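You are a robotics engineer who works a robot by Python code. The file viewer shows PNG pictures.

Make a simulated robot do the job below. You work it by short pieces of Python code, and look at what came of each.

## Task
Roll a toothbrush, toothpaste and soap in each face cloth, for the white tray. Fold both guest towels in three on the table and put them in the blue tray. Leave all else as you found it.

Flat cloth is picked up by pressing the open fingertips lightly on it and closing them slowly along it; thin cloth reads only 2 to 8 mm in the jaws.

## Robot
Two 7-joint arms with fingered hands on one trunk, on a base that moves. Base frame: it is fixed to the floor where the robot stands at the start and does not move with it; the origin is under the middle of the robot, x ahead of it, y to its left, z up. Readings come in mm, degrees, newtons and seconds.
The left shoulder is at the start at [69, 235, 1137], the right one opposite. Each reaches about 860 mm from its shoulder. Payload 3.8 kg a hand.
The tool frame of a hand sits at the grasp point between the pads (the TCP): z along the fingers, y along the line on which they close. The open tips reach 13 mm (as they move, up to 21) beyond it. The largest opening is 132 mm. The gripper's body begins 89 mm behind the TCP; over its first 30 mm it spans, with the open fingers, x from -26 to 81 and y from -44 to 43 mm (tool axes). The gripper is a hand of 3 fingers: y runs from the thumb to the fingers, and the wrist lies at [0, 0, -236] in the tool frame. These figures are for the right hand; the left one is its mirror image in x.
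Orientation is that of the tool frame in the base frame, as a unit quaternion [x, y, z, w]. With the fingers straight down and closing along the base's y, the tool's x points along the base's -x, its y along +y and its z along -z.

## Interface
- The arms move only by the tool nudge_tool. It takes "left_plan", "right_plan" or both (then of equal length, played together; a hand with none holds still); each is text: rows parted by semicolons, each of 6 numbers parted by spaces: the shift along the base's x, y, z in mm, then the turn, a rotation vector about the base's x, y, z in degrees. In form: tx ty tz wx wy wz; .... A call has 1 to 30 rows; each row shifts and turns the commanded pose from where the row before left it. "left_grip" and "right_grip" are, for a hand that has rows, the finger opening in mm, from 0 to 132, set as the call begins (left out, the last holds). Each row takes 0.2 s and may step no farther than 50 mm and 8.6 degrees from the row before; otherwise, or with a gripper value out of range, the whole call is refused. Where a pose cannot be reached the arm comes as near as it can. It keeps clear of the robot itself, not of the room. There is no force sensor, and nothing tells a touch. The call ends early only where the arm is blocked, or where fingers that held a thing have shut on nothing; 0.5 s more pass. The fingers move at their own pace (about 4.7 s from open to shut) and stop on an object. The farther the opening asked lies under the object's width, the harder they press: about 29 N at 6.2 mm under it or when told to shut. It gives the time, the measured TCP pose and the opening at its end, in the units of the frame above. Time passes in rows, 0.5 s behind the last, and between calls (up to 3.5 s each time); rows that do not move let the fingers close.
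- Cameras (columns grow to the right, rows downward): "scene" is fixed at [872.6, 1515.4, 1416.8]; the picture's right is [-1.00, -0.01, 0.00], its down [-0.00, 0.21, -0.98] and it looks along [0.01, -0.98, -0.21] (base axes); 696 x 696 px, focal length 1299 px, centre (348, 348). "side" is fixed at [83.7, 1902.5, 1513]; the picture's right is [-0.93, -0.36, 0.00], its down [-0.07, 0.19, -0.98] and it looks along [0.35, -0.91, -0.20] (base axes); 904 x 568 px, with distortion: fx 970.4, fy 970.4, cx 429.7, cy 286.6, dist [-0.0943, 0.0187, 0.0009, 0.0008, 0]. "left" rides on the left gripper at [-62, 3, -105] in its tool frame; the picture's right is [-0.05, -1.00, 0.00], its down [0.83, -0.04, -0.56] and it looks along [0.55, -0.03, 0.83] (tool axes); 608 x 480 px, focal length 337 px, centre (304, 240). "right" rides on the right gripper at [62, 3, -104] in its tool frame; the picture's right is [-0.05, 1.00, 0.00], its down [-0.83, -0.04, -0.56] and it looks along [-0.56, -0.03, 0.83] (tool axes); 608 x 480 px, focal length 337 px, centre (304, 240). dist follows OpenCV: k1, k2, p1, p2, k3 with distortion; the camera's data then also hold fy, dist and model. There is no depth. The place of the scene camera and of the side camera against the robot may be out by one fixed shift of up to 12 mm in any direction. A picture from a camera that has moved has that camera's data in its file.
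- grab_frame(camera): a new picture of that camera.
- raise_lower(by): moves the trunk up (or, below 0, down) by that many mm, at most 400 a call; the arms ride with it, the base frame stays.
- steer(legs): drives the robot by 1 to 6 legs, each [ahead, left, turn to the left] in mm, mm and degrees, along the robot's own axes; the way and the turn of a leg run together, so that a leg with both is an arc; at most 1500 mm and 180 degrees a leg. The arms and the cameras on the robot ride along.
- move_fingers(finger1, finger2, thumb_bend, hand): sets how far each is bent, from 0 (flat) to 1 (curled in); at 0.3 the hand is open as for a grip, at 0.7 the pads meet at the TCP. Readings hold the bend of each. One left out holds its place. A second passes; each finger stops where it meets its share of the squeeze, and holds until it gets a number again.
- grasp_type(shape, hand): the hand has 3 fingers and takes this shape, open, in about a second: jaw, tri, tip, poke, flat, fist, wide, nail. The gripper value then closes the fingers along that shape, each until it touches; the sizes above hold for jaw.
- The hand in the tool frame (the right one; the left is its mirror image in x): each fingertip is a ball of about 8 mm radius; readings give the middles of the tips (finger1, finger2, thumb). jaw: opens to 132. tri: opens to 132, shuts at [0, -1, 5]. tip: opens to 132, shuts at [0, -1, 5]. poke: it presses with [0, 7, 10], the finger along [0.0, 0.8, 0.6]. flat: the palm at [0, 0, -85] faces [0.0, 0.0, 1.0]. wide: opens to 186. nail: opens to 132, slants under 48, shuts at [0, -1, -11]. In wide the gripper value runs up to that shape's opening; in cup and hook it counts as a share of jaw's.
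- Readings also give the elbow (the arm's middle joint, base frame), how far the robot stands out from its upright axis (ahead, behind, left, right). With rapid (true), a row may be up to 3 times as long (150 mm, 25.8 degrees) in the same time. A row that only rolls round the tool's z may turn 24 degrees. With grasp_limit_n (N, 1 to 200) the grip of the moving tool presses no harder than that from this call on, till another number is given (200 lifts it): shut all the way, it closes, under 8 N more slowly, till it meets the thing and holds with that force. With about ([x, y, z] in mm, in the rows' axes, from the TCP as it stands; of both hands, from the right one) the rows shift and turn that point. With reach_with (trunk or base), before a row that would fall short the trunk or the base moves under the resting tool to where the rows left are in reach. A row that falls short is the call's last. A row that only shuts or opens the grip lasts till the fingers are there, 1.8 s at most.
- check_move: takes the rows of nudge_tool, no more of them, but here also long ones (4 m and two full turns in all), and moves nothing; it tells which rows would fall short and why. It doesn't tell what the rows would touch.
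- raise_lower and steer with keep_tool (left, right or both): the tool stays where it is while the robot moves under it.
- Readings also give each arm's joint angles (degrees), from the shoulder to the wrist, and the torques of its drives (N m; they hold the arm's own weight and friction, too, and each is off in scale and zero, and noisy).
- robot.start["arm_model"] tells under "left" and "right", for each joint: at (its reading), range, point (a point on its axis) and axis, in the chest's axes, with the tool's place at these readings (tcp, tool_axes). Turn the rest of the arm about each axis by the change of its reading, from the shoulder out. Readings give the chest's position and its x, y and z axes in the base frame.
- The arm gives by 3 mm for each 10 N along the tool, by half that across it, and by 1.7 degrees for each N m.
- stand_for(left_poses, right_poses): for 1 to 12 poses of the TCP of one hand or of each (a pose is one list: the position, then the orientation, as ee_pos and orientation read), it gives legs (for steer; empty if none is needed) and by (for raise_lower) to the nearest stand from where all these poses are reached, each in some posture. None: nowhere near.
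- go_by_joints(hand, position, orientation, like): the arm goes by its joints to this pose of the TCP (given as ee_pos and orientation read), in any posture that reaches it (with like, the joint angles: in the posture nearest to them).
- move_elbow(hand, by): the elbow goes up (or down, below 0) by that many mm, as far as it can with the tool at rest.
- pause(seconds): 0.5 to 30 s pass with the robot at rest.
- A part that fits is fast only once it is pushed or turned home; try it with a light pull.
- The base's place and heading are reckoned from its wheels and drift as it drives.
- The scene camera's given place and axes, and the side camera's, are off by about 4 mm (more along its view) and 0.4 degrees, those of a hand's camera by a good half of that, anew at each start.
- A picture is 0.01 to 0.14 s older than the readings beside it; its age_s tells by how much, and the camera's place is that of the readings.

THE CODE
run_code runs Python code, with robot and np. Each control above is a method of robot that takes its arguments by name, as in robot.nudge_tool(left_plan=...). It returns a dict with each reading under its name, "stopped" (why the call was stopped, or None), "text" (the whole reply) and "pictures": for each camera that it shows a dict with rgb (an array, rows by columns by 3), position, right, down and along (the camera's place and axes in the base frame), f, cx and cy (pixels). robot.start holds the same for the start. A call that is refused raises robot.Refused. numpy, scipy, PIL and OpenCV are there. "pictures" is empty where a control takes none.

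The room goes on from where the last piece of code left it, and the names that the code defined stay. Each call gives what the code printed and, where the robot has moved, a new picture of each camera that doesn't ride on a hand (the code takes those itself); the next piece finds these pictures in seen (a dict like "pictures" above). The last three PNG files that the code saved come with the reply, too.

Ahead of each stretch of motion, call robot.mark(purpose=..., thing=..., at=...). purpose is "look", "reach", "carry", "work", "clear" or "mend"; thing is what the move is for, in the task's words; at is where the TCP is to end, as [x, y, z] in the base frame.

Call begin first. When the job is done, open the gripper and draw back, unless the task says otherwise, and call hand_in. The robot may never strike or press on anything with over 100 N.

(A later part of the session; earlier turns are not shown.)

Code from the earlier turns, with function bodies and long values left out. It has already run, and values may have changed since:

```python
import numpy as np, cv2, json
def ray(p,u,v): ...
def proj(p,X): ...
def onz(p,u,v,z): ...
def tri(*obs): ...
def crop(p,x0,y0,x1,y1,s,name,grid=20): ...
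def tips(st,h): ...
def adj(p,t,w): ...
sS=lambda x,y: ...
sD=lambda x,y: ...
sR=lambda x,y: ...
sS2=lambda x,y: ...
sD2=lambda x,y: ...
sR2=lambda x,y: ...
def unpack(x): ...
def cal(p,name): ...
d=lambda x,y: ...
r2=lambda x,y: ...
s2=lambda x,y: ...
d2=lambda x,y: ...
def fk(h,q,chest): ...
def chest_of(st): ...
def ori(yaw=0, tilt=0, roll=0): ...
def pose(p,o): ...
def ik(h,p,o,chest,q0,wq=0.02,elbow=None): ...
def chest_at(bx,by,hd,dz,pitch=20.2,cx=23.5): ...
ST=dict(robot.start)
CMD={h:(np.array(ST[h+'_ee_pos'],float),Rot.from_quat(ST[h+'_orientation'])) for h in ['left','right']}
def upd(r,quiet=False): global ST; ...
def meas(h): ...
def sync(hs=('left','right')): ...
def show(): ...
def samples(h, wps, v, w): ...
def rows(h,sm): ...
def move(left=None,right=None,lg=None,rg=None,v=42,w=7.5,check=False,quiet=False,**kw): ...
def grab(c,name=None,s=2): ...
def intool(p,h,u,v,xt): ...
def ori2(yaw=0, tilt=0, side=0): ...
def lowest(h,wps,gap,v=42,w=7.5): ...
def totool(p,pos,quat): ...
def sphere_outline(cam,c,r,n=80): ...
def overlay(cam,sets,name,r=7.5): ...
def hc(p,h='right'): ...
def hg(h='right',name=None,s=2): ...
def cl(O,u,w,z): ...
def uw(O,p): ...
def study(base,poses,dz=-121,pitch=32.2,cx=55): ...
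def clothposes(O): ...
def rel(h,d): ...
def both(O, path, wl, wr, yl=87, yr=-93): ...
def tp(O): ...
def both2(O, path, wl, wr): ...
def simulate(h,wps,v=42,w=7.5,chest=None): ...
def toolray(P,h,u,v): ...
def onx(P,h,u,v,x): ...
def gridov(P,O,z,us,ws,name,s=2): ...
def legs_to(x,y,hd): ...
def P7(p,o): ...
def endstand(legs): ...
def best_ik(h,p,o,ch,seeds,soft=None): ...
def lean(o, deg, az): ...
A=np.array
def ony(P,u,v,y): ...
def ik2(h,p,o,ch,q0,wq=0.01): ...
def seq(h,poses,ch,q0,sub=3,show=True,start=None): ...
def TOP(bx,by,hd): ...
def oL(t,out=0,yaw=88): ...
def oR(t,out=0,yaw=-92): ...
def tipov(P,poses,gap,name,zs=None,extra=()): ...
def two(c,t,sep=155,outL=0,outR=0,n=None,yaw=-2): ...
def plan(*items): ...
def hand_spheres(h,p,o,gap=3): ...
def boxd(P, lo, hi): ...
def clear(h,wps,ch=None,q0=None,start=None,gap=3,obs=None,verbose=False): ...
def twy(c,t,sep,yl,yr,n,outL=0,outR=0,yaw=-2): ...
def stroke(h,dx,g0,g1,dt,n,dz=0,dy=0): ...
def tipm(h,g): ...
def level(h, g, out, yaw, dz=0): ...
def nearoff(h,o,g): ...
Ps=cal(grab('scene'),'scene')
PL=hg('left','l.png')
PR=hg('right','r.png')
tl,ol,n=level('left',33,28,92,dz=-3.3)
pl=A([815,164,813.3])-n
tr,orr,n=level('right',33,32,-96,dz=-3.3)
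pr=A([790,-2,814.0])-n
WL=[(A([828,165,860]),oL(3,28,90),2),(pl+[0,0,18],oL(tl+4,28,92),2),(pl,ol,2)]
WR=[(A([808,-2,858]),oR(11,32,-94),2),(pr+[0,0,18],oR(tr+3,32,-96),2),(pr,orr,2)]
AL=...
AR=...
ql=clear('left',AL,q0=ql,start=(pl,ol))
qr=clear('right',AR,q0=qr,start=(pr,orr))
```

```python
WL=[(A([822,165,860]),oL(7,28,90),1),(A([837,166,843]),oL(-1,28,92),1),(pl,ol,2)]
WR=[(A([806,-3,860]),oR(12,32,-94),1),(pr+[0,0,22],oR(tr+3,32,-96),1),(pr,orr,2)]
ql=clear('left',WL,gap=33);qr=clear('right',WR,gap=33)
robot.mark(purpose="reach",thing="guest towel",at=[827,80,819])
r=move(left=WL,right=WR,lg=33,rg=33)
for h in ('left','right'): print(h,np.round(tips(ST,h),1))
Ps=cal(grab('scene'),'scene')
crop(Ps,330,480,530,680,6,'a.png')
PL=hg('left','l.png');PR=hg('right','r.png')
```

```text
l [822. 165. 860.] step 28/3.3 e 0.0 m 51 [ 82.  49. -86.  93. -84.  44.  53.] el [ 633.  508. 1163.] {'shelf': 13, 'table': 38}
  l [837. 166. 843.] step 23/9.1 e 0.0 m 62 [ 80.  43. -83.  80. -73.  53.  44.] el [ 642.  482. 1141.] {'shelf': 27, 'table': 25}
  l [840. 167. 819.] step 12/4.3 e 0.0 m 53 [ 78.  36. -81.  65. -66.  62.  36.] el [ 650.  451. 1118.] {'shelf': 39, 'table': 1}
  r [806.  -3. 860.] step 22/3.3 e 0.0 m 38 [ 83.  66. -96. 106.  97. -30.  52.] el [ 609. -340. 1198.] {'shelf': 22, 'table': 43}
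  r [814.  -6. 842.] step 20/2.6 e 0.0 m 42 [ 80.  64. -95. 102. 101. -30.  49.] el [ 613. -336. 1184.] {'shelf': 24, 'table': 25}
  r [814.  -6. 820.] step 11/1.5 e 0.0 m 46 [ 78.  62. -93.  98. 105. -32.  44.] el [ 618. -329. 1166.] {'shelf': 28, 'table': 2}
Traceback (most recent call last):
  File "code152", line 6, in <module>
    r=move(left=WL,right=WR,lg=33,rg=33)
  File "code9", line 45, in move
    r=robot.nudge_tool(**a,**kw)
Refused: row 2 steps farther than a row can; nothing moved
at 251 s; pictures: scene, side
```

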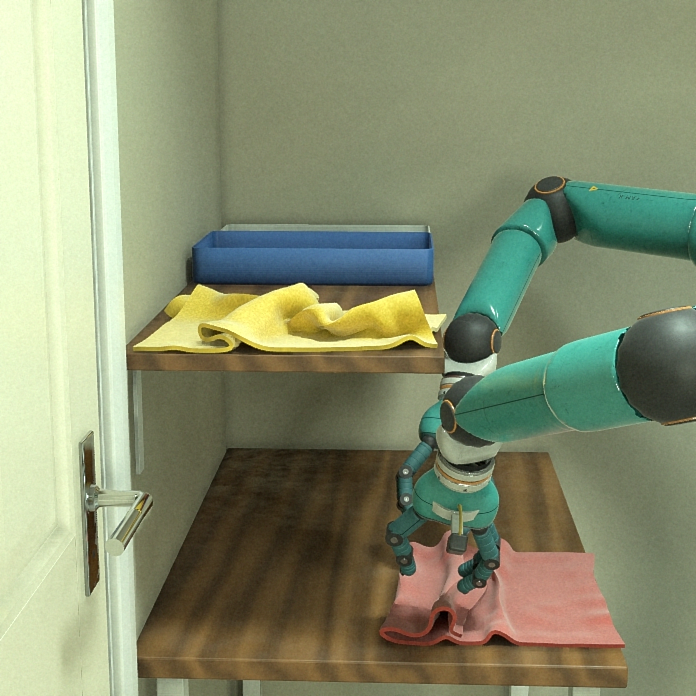

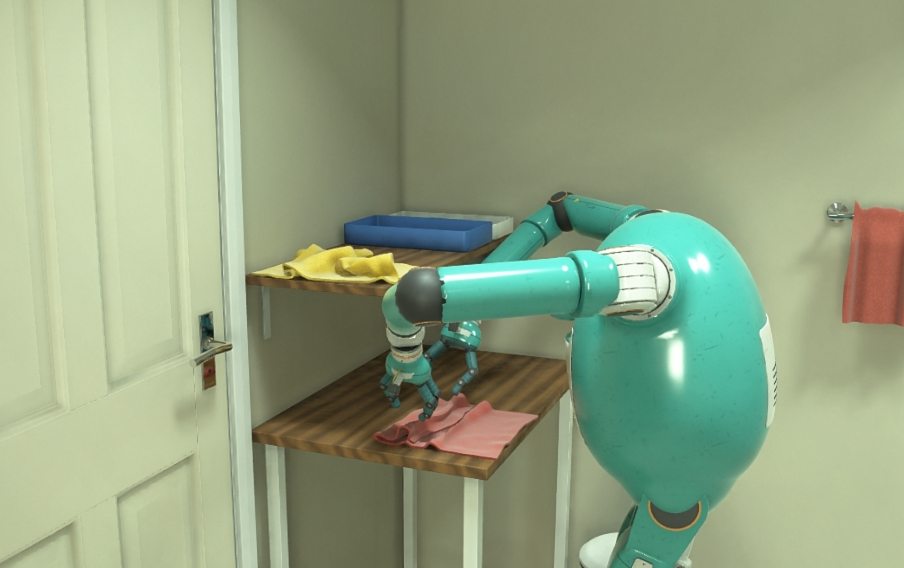

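```python
WL=[(A([822,165,860]),oL(6,28,90),1),(A([837,166,843]),oL(-1,28,91),1),(pl,ol,2)]
r=move(left=WL,right=WR,lg=33,rg=33)
for h in ('left','right'): print(h,np.round(tips(ST,h),1))
Ps=cal(grab('scene'),'scene')
crop(Ps,330,480,530,680,6,'a.png')
PL=hg('left','l.png');PR=hg('right','r.png')
```

```text
t 252.0 stopped None base [334.0, 110.1, 2.0] chest [317.1, 111.1, 1181.9]
left [839.4 166.4 820.5] err [-0.5 -0.8  1.9] [-0.2  0.3  0.2] gap 31.6 q [79.2, 36.0, -82.4, 65.0, -64.1, 61.6, 36.0] elb [651.1, 450.0, 1122.0]
right [813.9  -5.3 820.6] err [-0.4  1.2  0.9] [0.2 0.  0.2] gap 32.1 q [78.7, 61.4, -95.0, 97.5, 106.7, -31.1, 43.5] elb [619.9, -327.0, 1171.2]
left [[813.7 174.  815.8]
 [816.4 152.9 824.8]
 [864.5 165.5 810.8]]
right [[839.5   6.  823.9]
 [837.8 -14.8 811.9]
 [789.1  -1.2 815.2]]
at 252 s; pictures: scene, side, a.png, l.png, r.png
```

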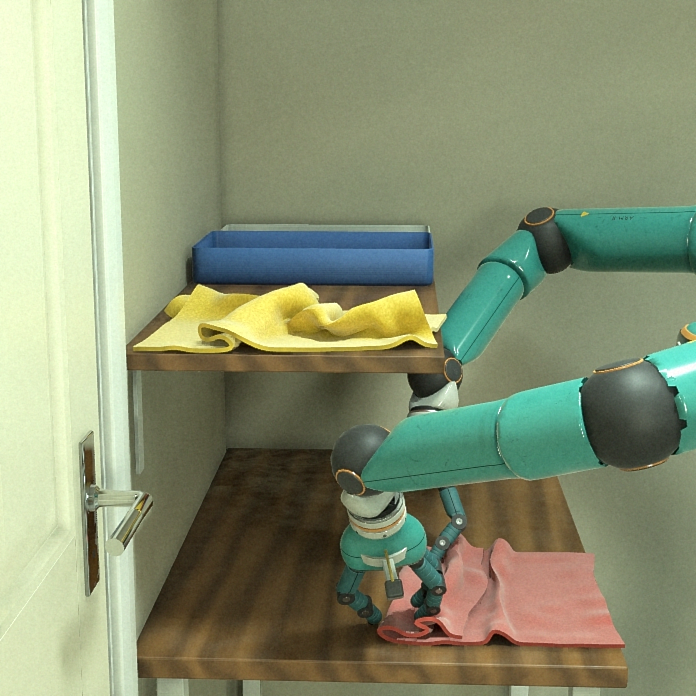

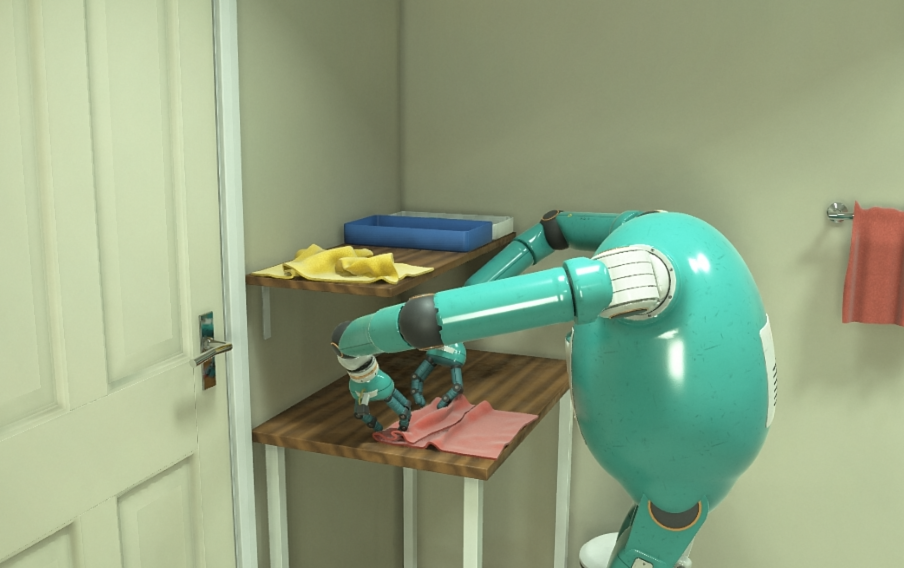

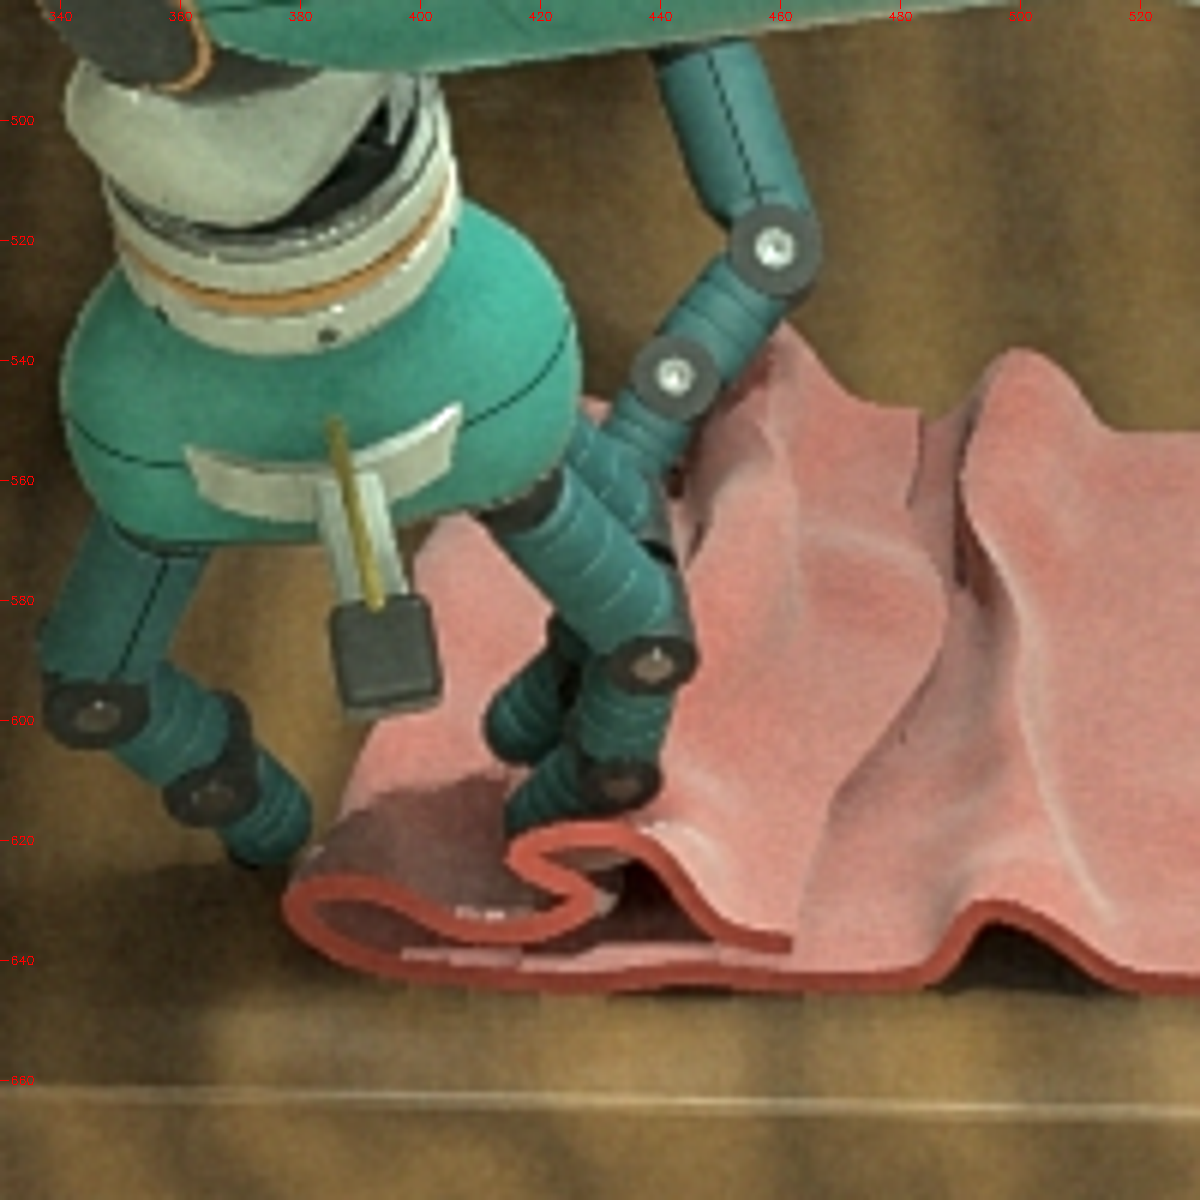

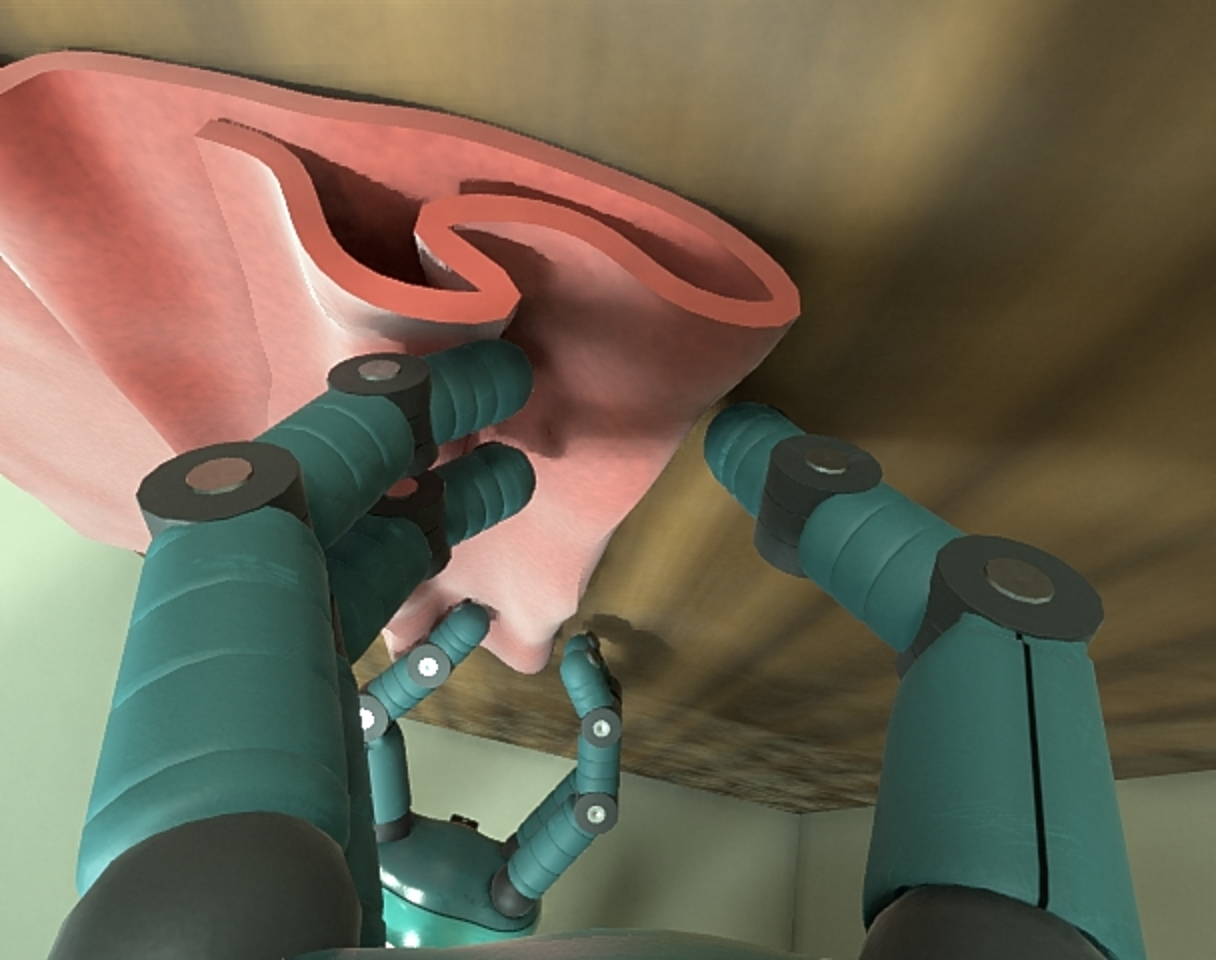

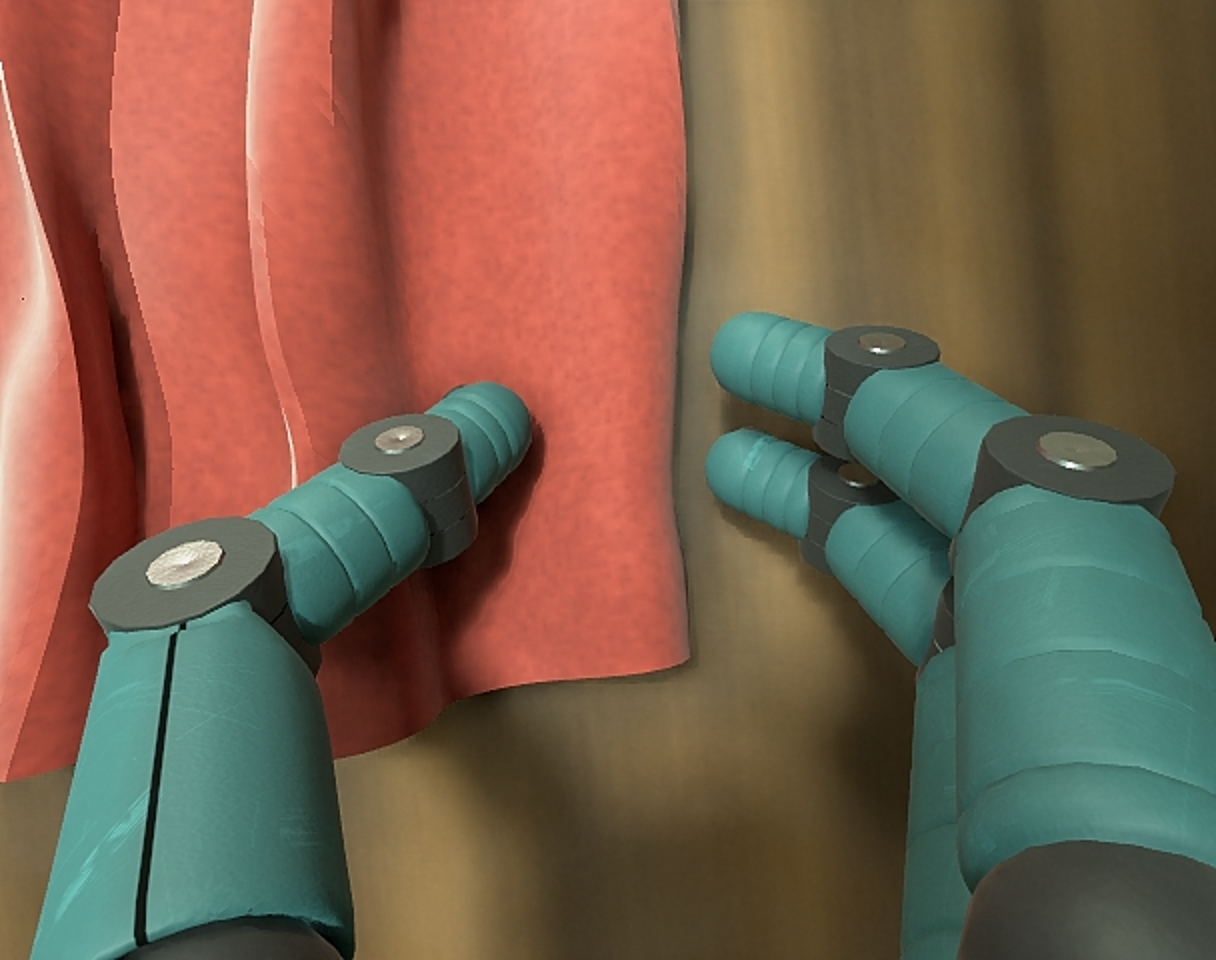

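```python
pl,ol=CMD['left'];pr,orr=CMD['right']
WL=[(pl+[-2,0,12],ol,1),(pl+[3,-12,12],ol,1),(pl+[4,-15,0.3],ol,1)]
WR=[(pr,orr,2),(pr+[0,0,-1],orr,1)]
robot.mark(purpose="reach",thing="guest towel",at=list(np.round(WL[-1][0])))
r=move(left=WL,right=WR,lg=26)
for h in ('left','right'): print(h,np.round(tips(ST,h),1))
Ps=cal(grab('scene'),'scene')
crop(Ps,330,480,530,680,6,'a.png')
PL=hg('left','l.png')
```

```text
t 253.1 stopped None base [334.0, 110.1, 2.0] chest [317.3, 111.2, 1181.9]
left [843.4 152.4 820.1] err [-0.5  0.2  1.2] [-0.1  0.   0.1] gap 12.4 q [79.8, 33.7, -82.4, 63.0, -64.4, 61.6, 36.4] elb [655.0, 437.0, 1120.0]
right [814.1  -5.6 819.8] err [-0.2  0.9  1.1] [ 0.2 -0.1  0.1] gap 33.8 q [78.7, 61.4, -95.0, 97.4, 106.6, -31.0, 43.5] elb [619.9, -327.1, 1170.2]
left [[830.9 161.6 813.7]
 [835.7 140.6 824.7]
 [850.7 152.8 818.1]]
right [[839.7   5.7 823.1]
 [838.  -15.1 811.2]
 [788.5  -1.4 813.7]]
at 254 s; pictures: scene, side, a.png, l.png
```

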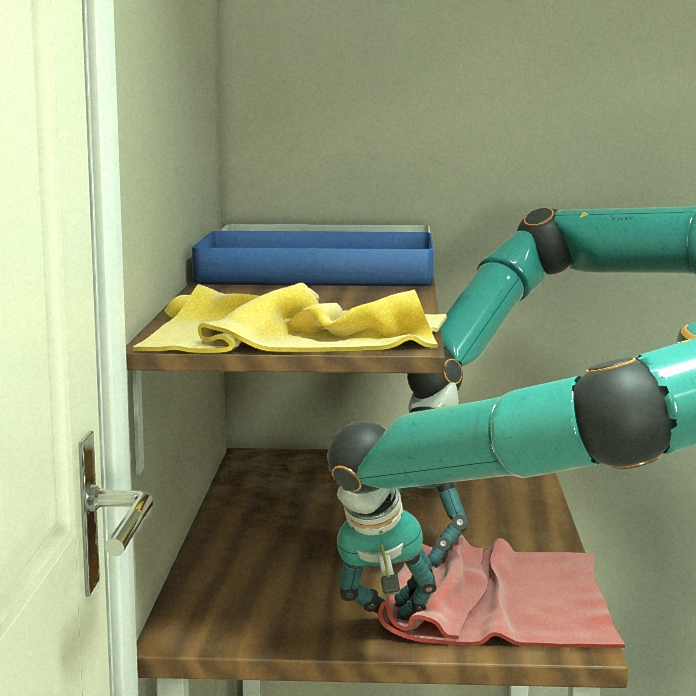

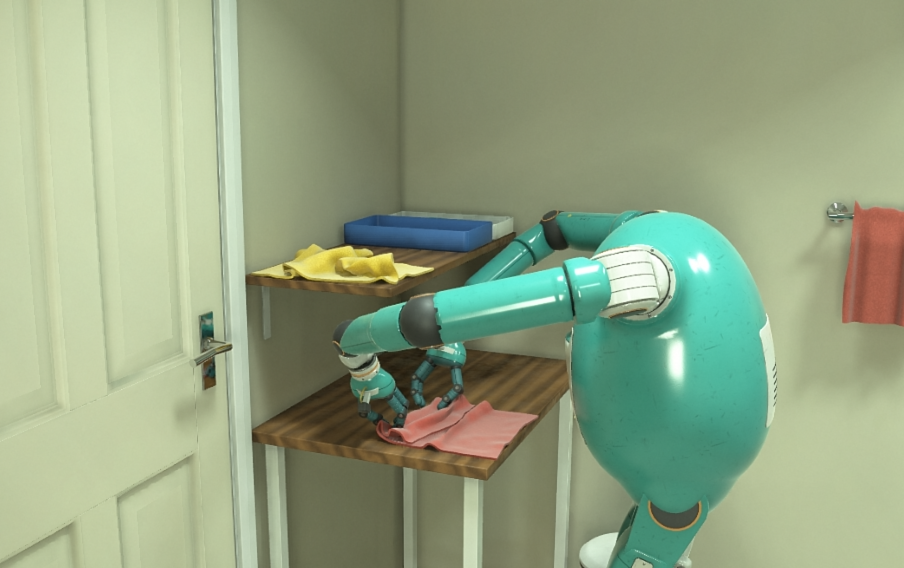

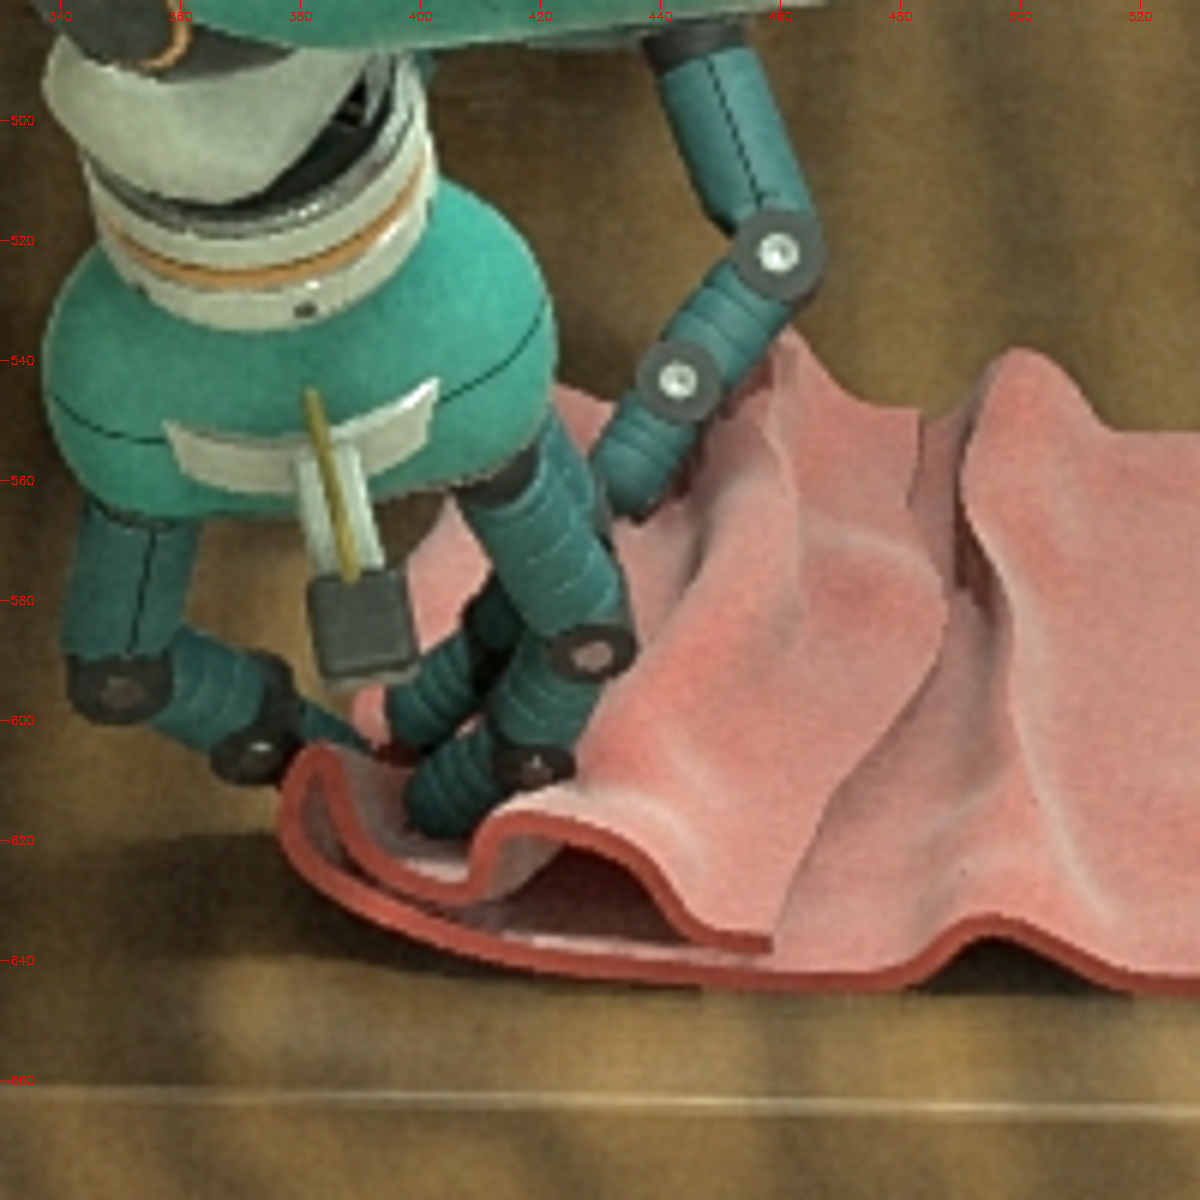

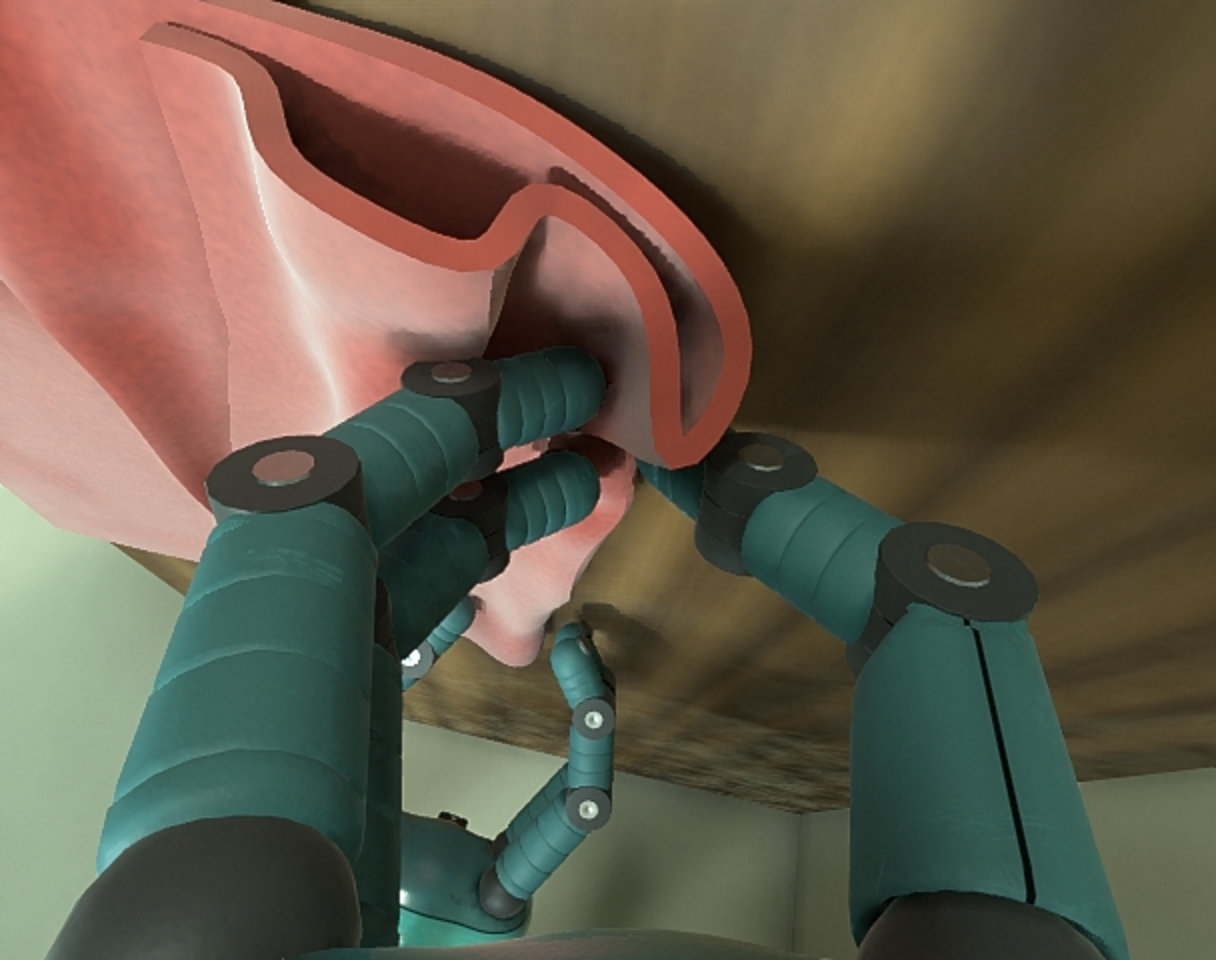

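```python
pl,ol=CMD['left'];pr,orr=CMD['right']
robot.mark(purpose="reach",thing="guest towel",at=[829,73,819])
r=move(left=[(pl,ol,8)],right=[(pr+[0,0,-1],orr,3),(pr+[0,0,-1.5],orr,5)],lg=0,rg=0,grasp_limit_n=7.8)
for h in ('left','right'): print(h,np.round(tips(ST,h),1),ST[h+'_bend'])
Ps=cal(grab('scene'),'scene')
crop(Ps,330,480,530,680,6,'a.png')
PL=hg('left','l.png');PR=hg('right','r.png')
```

```text
t 256.9 stopped None base [334.0, 110.1, 2.0] chest [317.1, 111.1, 1181.8]
left [843.6 152.4 820.9] err [-0.3  0.2  2. ] [0.  0.1 0.1] gap 0.0 q [79.9, 33.8, -82.4, 62.9, -64.4, 61.7, 36.5] elb [655.1, 437.1, 1120.9]
right [814.2  -5.8 819.6] err [-0.1  0.7  2.4] [ 0.2 -0.2  0.3] gap 0.0 q [78.6, 61.4, -95.0, 97.4, 106.5, -30.9, 43.4] elb [619.9, -327.1, 1170.2]
left [[830.6 160.2 812.5]
 [843.8 139.8 822.8]
 [849.3 150.8 815.7]] [0.69, 0.73, 0.7]
right [[814.9   5.8 823.4]
 [822.7 -13.  808.8]
 [805.3  -4.3 816.5]] [0.73, 0.7, 0.69]
at 257 s; pictures: scene, side, a.png, l.png, r.png
```

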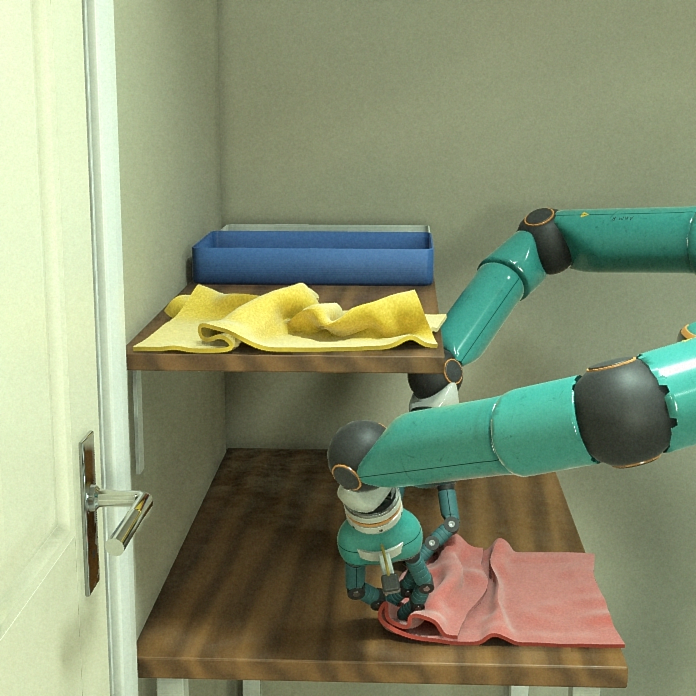

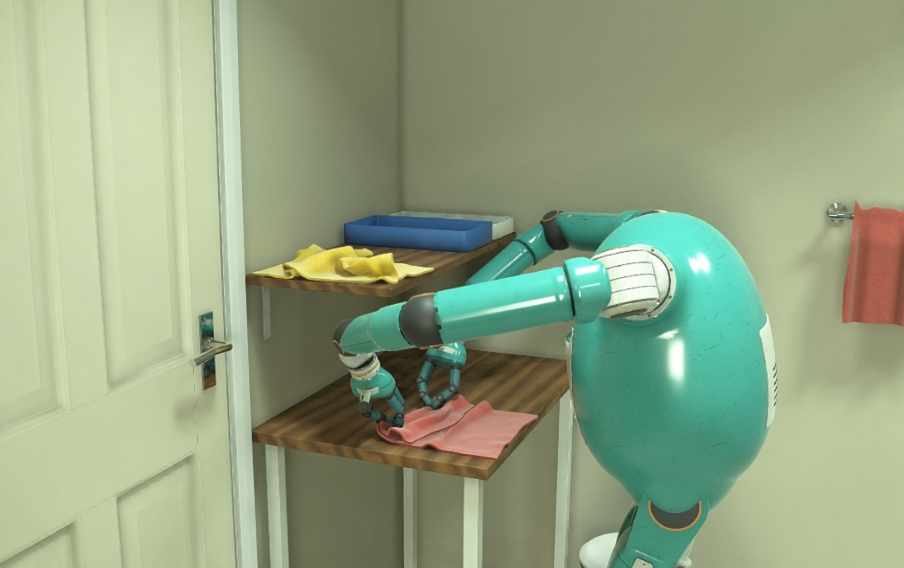

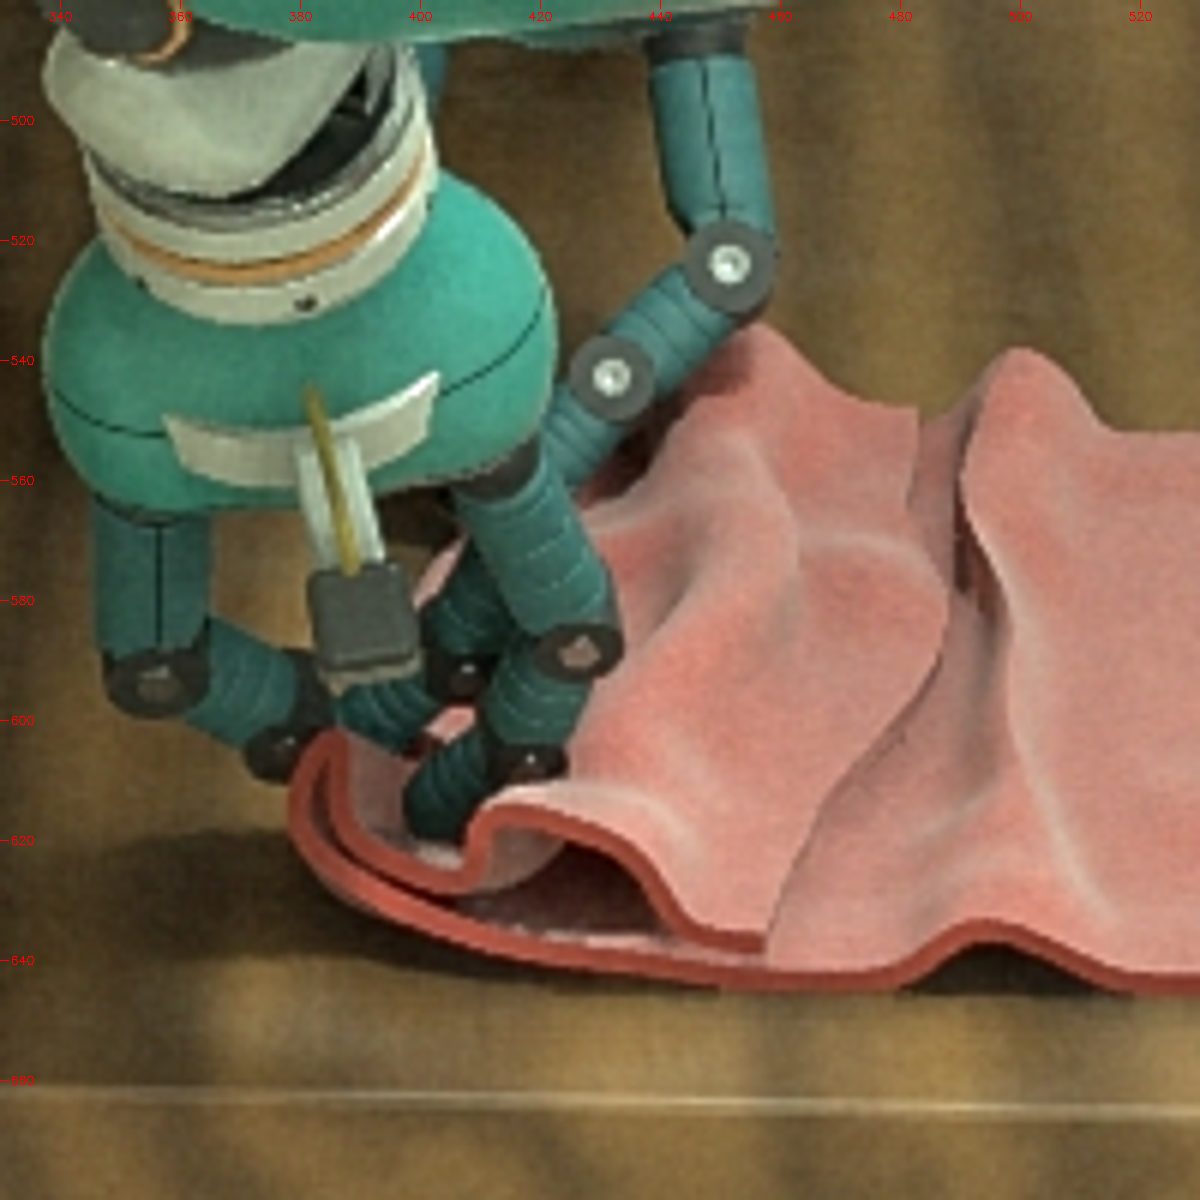

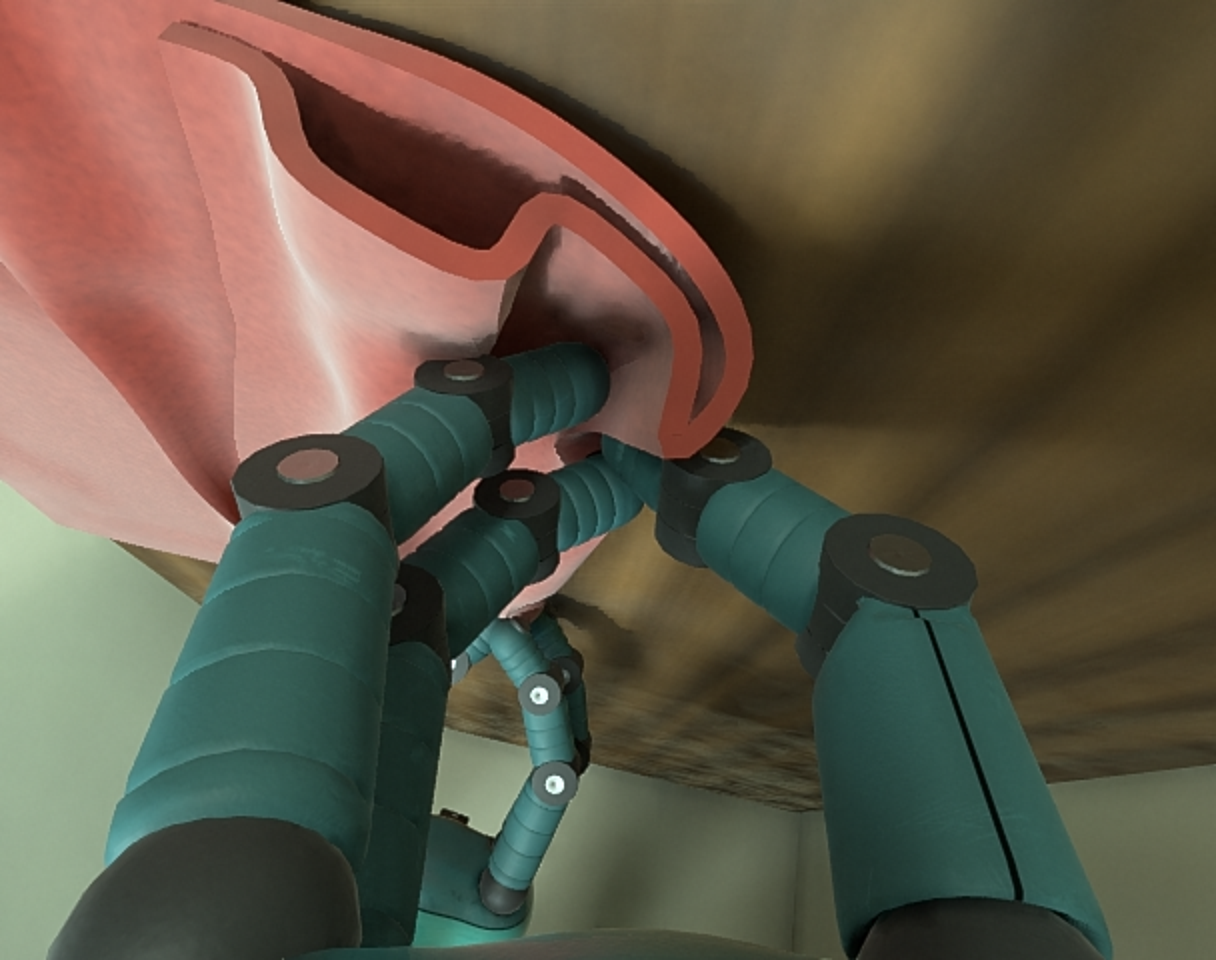

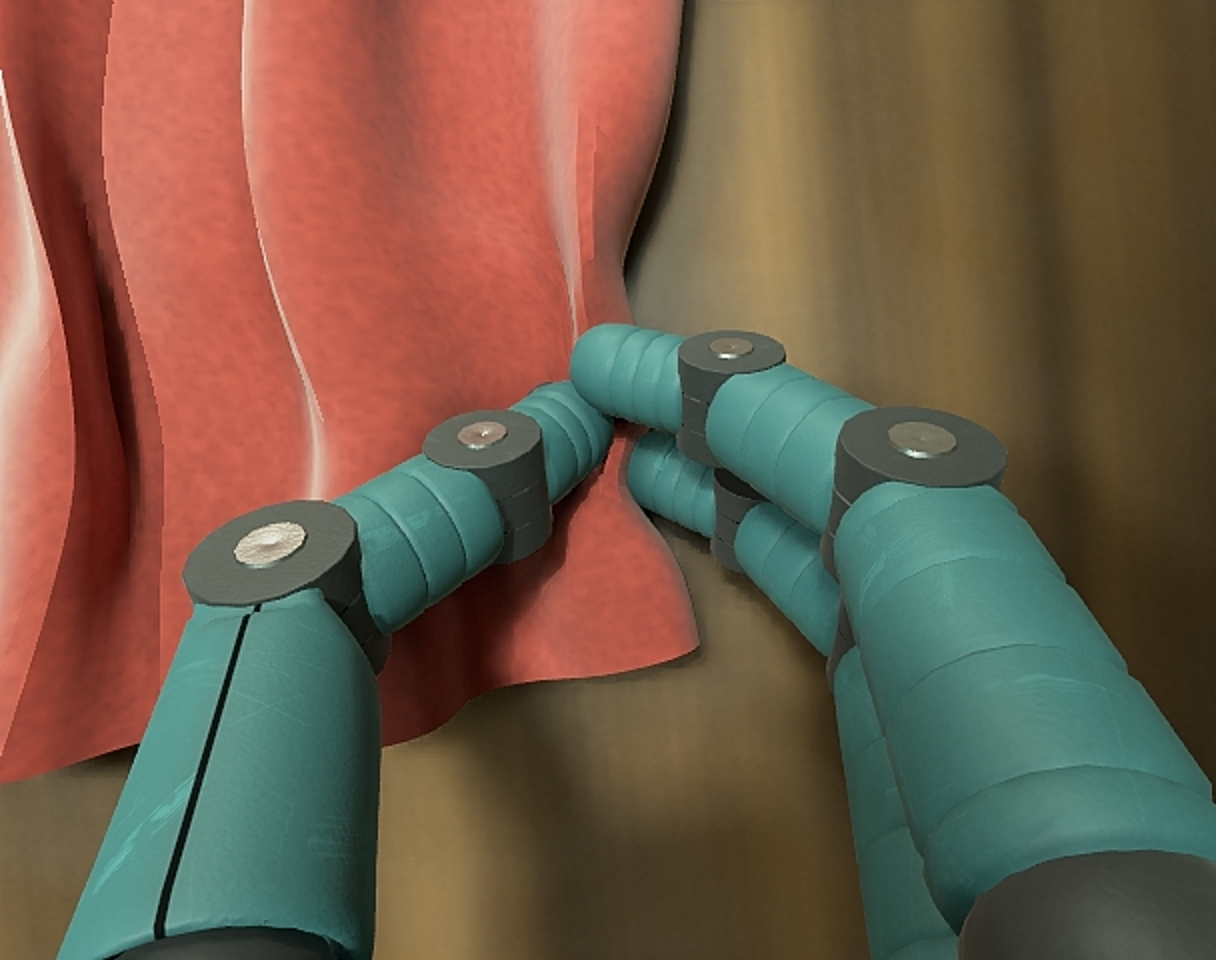

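```python
pl,ol=CMD['left'];pr,orr=CMD['right']
WL=[(pl+[-2,0,10],ol,1),(A([832,152,850]),oL(-2,28,90),1),(A([818,152,868]),oL(5,28,89),1)]
WR=[(pr+[-1,0,10],orr,1),(A([808,-5,850]),oR(11,32,-95),1),(A([799,-4,868]),oR(13,31,-94),1)]
ql=clear('left',WL);qr=clear('right',WR)
```

```text
l [842. 152. 829.] step 10/0.0 e 0.0 m 53 [ 80.  35. -82.  65. -64.  62.  38.] el [ 655.  441. 1126.] {'shelf': 37, 'table': 12}
  l [832. 152. 850.] step 23/8.7 e 0.0 m 62 [ 82.  42. -84.  80. -72.  53.  44.] el [ 647.  474. 1147.] {'shelf': 17, 'table': 31}
  l [818. 152. 868.] step 23/7.5 e 0.0 m 52 [ 83.  47. -85.  92. -82.  46.  52.] el [ 638.  498. 1165.] {'shelf': 0}
  r [813.  -6. 827.] step 10/0.0 e 0.0 m 46 [ 80.  62. -95.  98. 106. -31.  44.] el [ 618. -329. 1175.] {'shelf': 28, 'table': 8}
  r [808.  -5. 850.] step 23/3.6 e 0.0 m 40 [ 82.  65. -96. 104. 100. -29.  50.] el [ 612. -337. 1194.] {'shelf': 22, 'table': 32}
  r [799.  -4. 868.] step 20/2.9 e 0.0 m 34 [ 85.  67. -98. 110.  93. -29.  57.] el [ 607. -342. 1209.] {'shelf': 19}
at 257 s; pictures: none, as the robot has not moved
```

```python
WL=[(pl+[-2,0,9],oL(-5,28,91),1),(A([834,152,842]),oL(2,28,90),1),(A([824,152,856]),oL(9,28,89),1),(A([810,152,870]),oL(15,27,88),1)]
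WR=[(pr+[-1,0,10],orr,1),(A([809,-5,842]),oR(11,32,-95),1),(A([802,-4,856]),oR(13,31,-94),1),(A([793,-4,870]),oR(14,31,-94),1)]
ql=clear('left',WL);qr=clear('right',WR)
robot.mark(purpose="mend",thing="guest towel",at=[802,74,870])
r=move(left=WL,right=WR)
for h in ('left','right'): print(h,np.round(tips(ST,h),1),ST[h+'_bend'])
Ps=cal(grab('scene'),'scene')
crop(Ps,330,480,630,680,4,'a.png')
PL=hg('left','l.png');PR=hg('right','r.png')
```

```text
l [842. 152. 828.] step 9/5.1 e 0.0 m 59 [ 80.  37. -83.  71. -68.  56.  39.] el [ 651.  455. 1129.] {'shelf': 38, 'table': 10}
  l [834. 152. 842.] step 16/7.5 e 0.0 m 61 [ 81.  43. -85.  83. -76.  49.  46.] el [ 644.  480. 1146.] {'shelf': 25, 'table': 23}
  l [824. 152. 856.] step 17/7.5 e 0.0 m 50 [ 83.  47. -87.  94. -88.  42.  55.] el [ 636.  500. 1160.] {'shelf': 14, 'table': 36}
  l [810. 152. 870.] step 20/6.6 e 0.0 m 41 [  83.   50.  -87.  103. -102.   41.   66.] el [ 629.  514. 1169.] {'shelf': 20}
  r [813.  -6. 827.] step 10/0.0 e 0.0 m 46 [ 80.  62. -95.  98. 106. -31.  44.] el [ 618. -329. 1175.] {'shelf': 28, 'table': 8}
  r [809.  -5. 842.] step 15/3.6 e 0.0 m 41 [ 82.  64. -97. 103. 100. -29.  49.] el [ 614. -335. 1189.] {'shelf': 26, 'table': 24}
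  r [802.  -4. 856.] step 16/2.9 e 0.0 m 36 [ 84.  66. -98. 108.  93. -28.  57.] el [ 610. -339. 1202.] {'shelf': 27, 'table': 38}
  r [793.  -4. 870.] step 17/1.0 e 0.0 m 32 [ 85.  68. -98. 112.  89. -28.  61.] el [ 604. -345. 1212.] {'shelf': 24}
t 259.0 stopped None base [334.0, 110.1, 2.0] chest [317.6, 111.0, 1181.9]
left [809.7 151.8 869.7] err [-0.3 -0.2 -0.3] [-0.  0. -0.] gap 0.0 q [87.6, 50.4, -93.3, 103.4, -100.0, 36.6, 67.8] elb [634.2, 508.0, 1188.9]
right [792.6  -3.  870.2] err [-0.4  1.   0.2] [-0.1 -0.1 -0. ] gap 0.0 q [86.4, 68.1, -99.4, 112.0, 88.4, -27.7, 61.8] elb [605.0, -344.0, 1215.2]
left [[802.3 160.3 856.5]
 [808.3 139.2 871.2]
 [817.  149.8 867.6]] [0.69, 0.73, 0.7]
right [[791.2   8.8 874. ]
 [802.5 -10.3 860.7]
 [785.2  -1.  866.1]] [0.74, 0.7, 0.69]
at 259 s; pictures: scene, side, a.png, l.png, r.png
```

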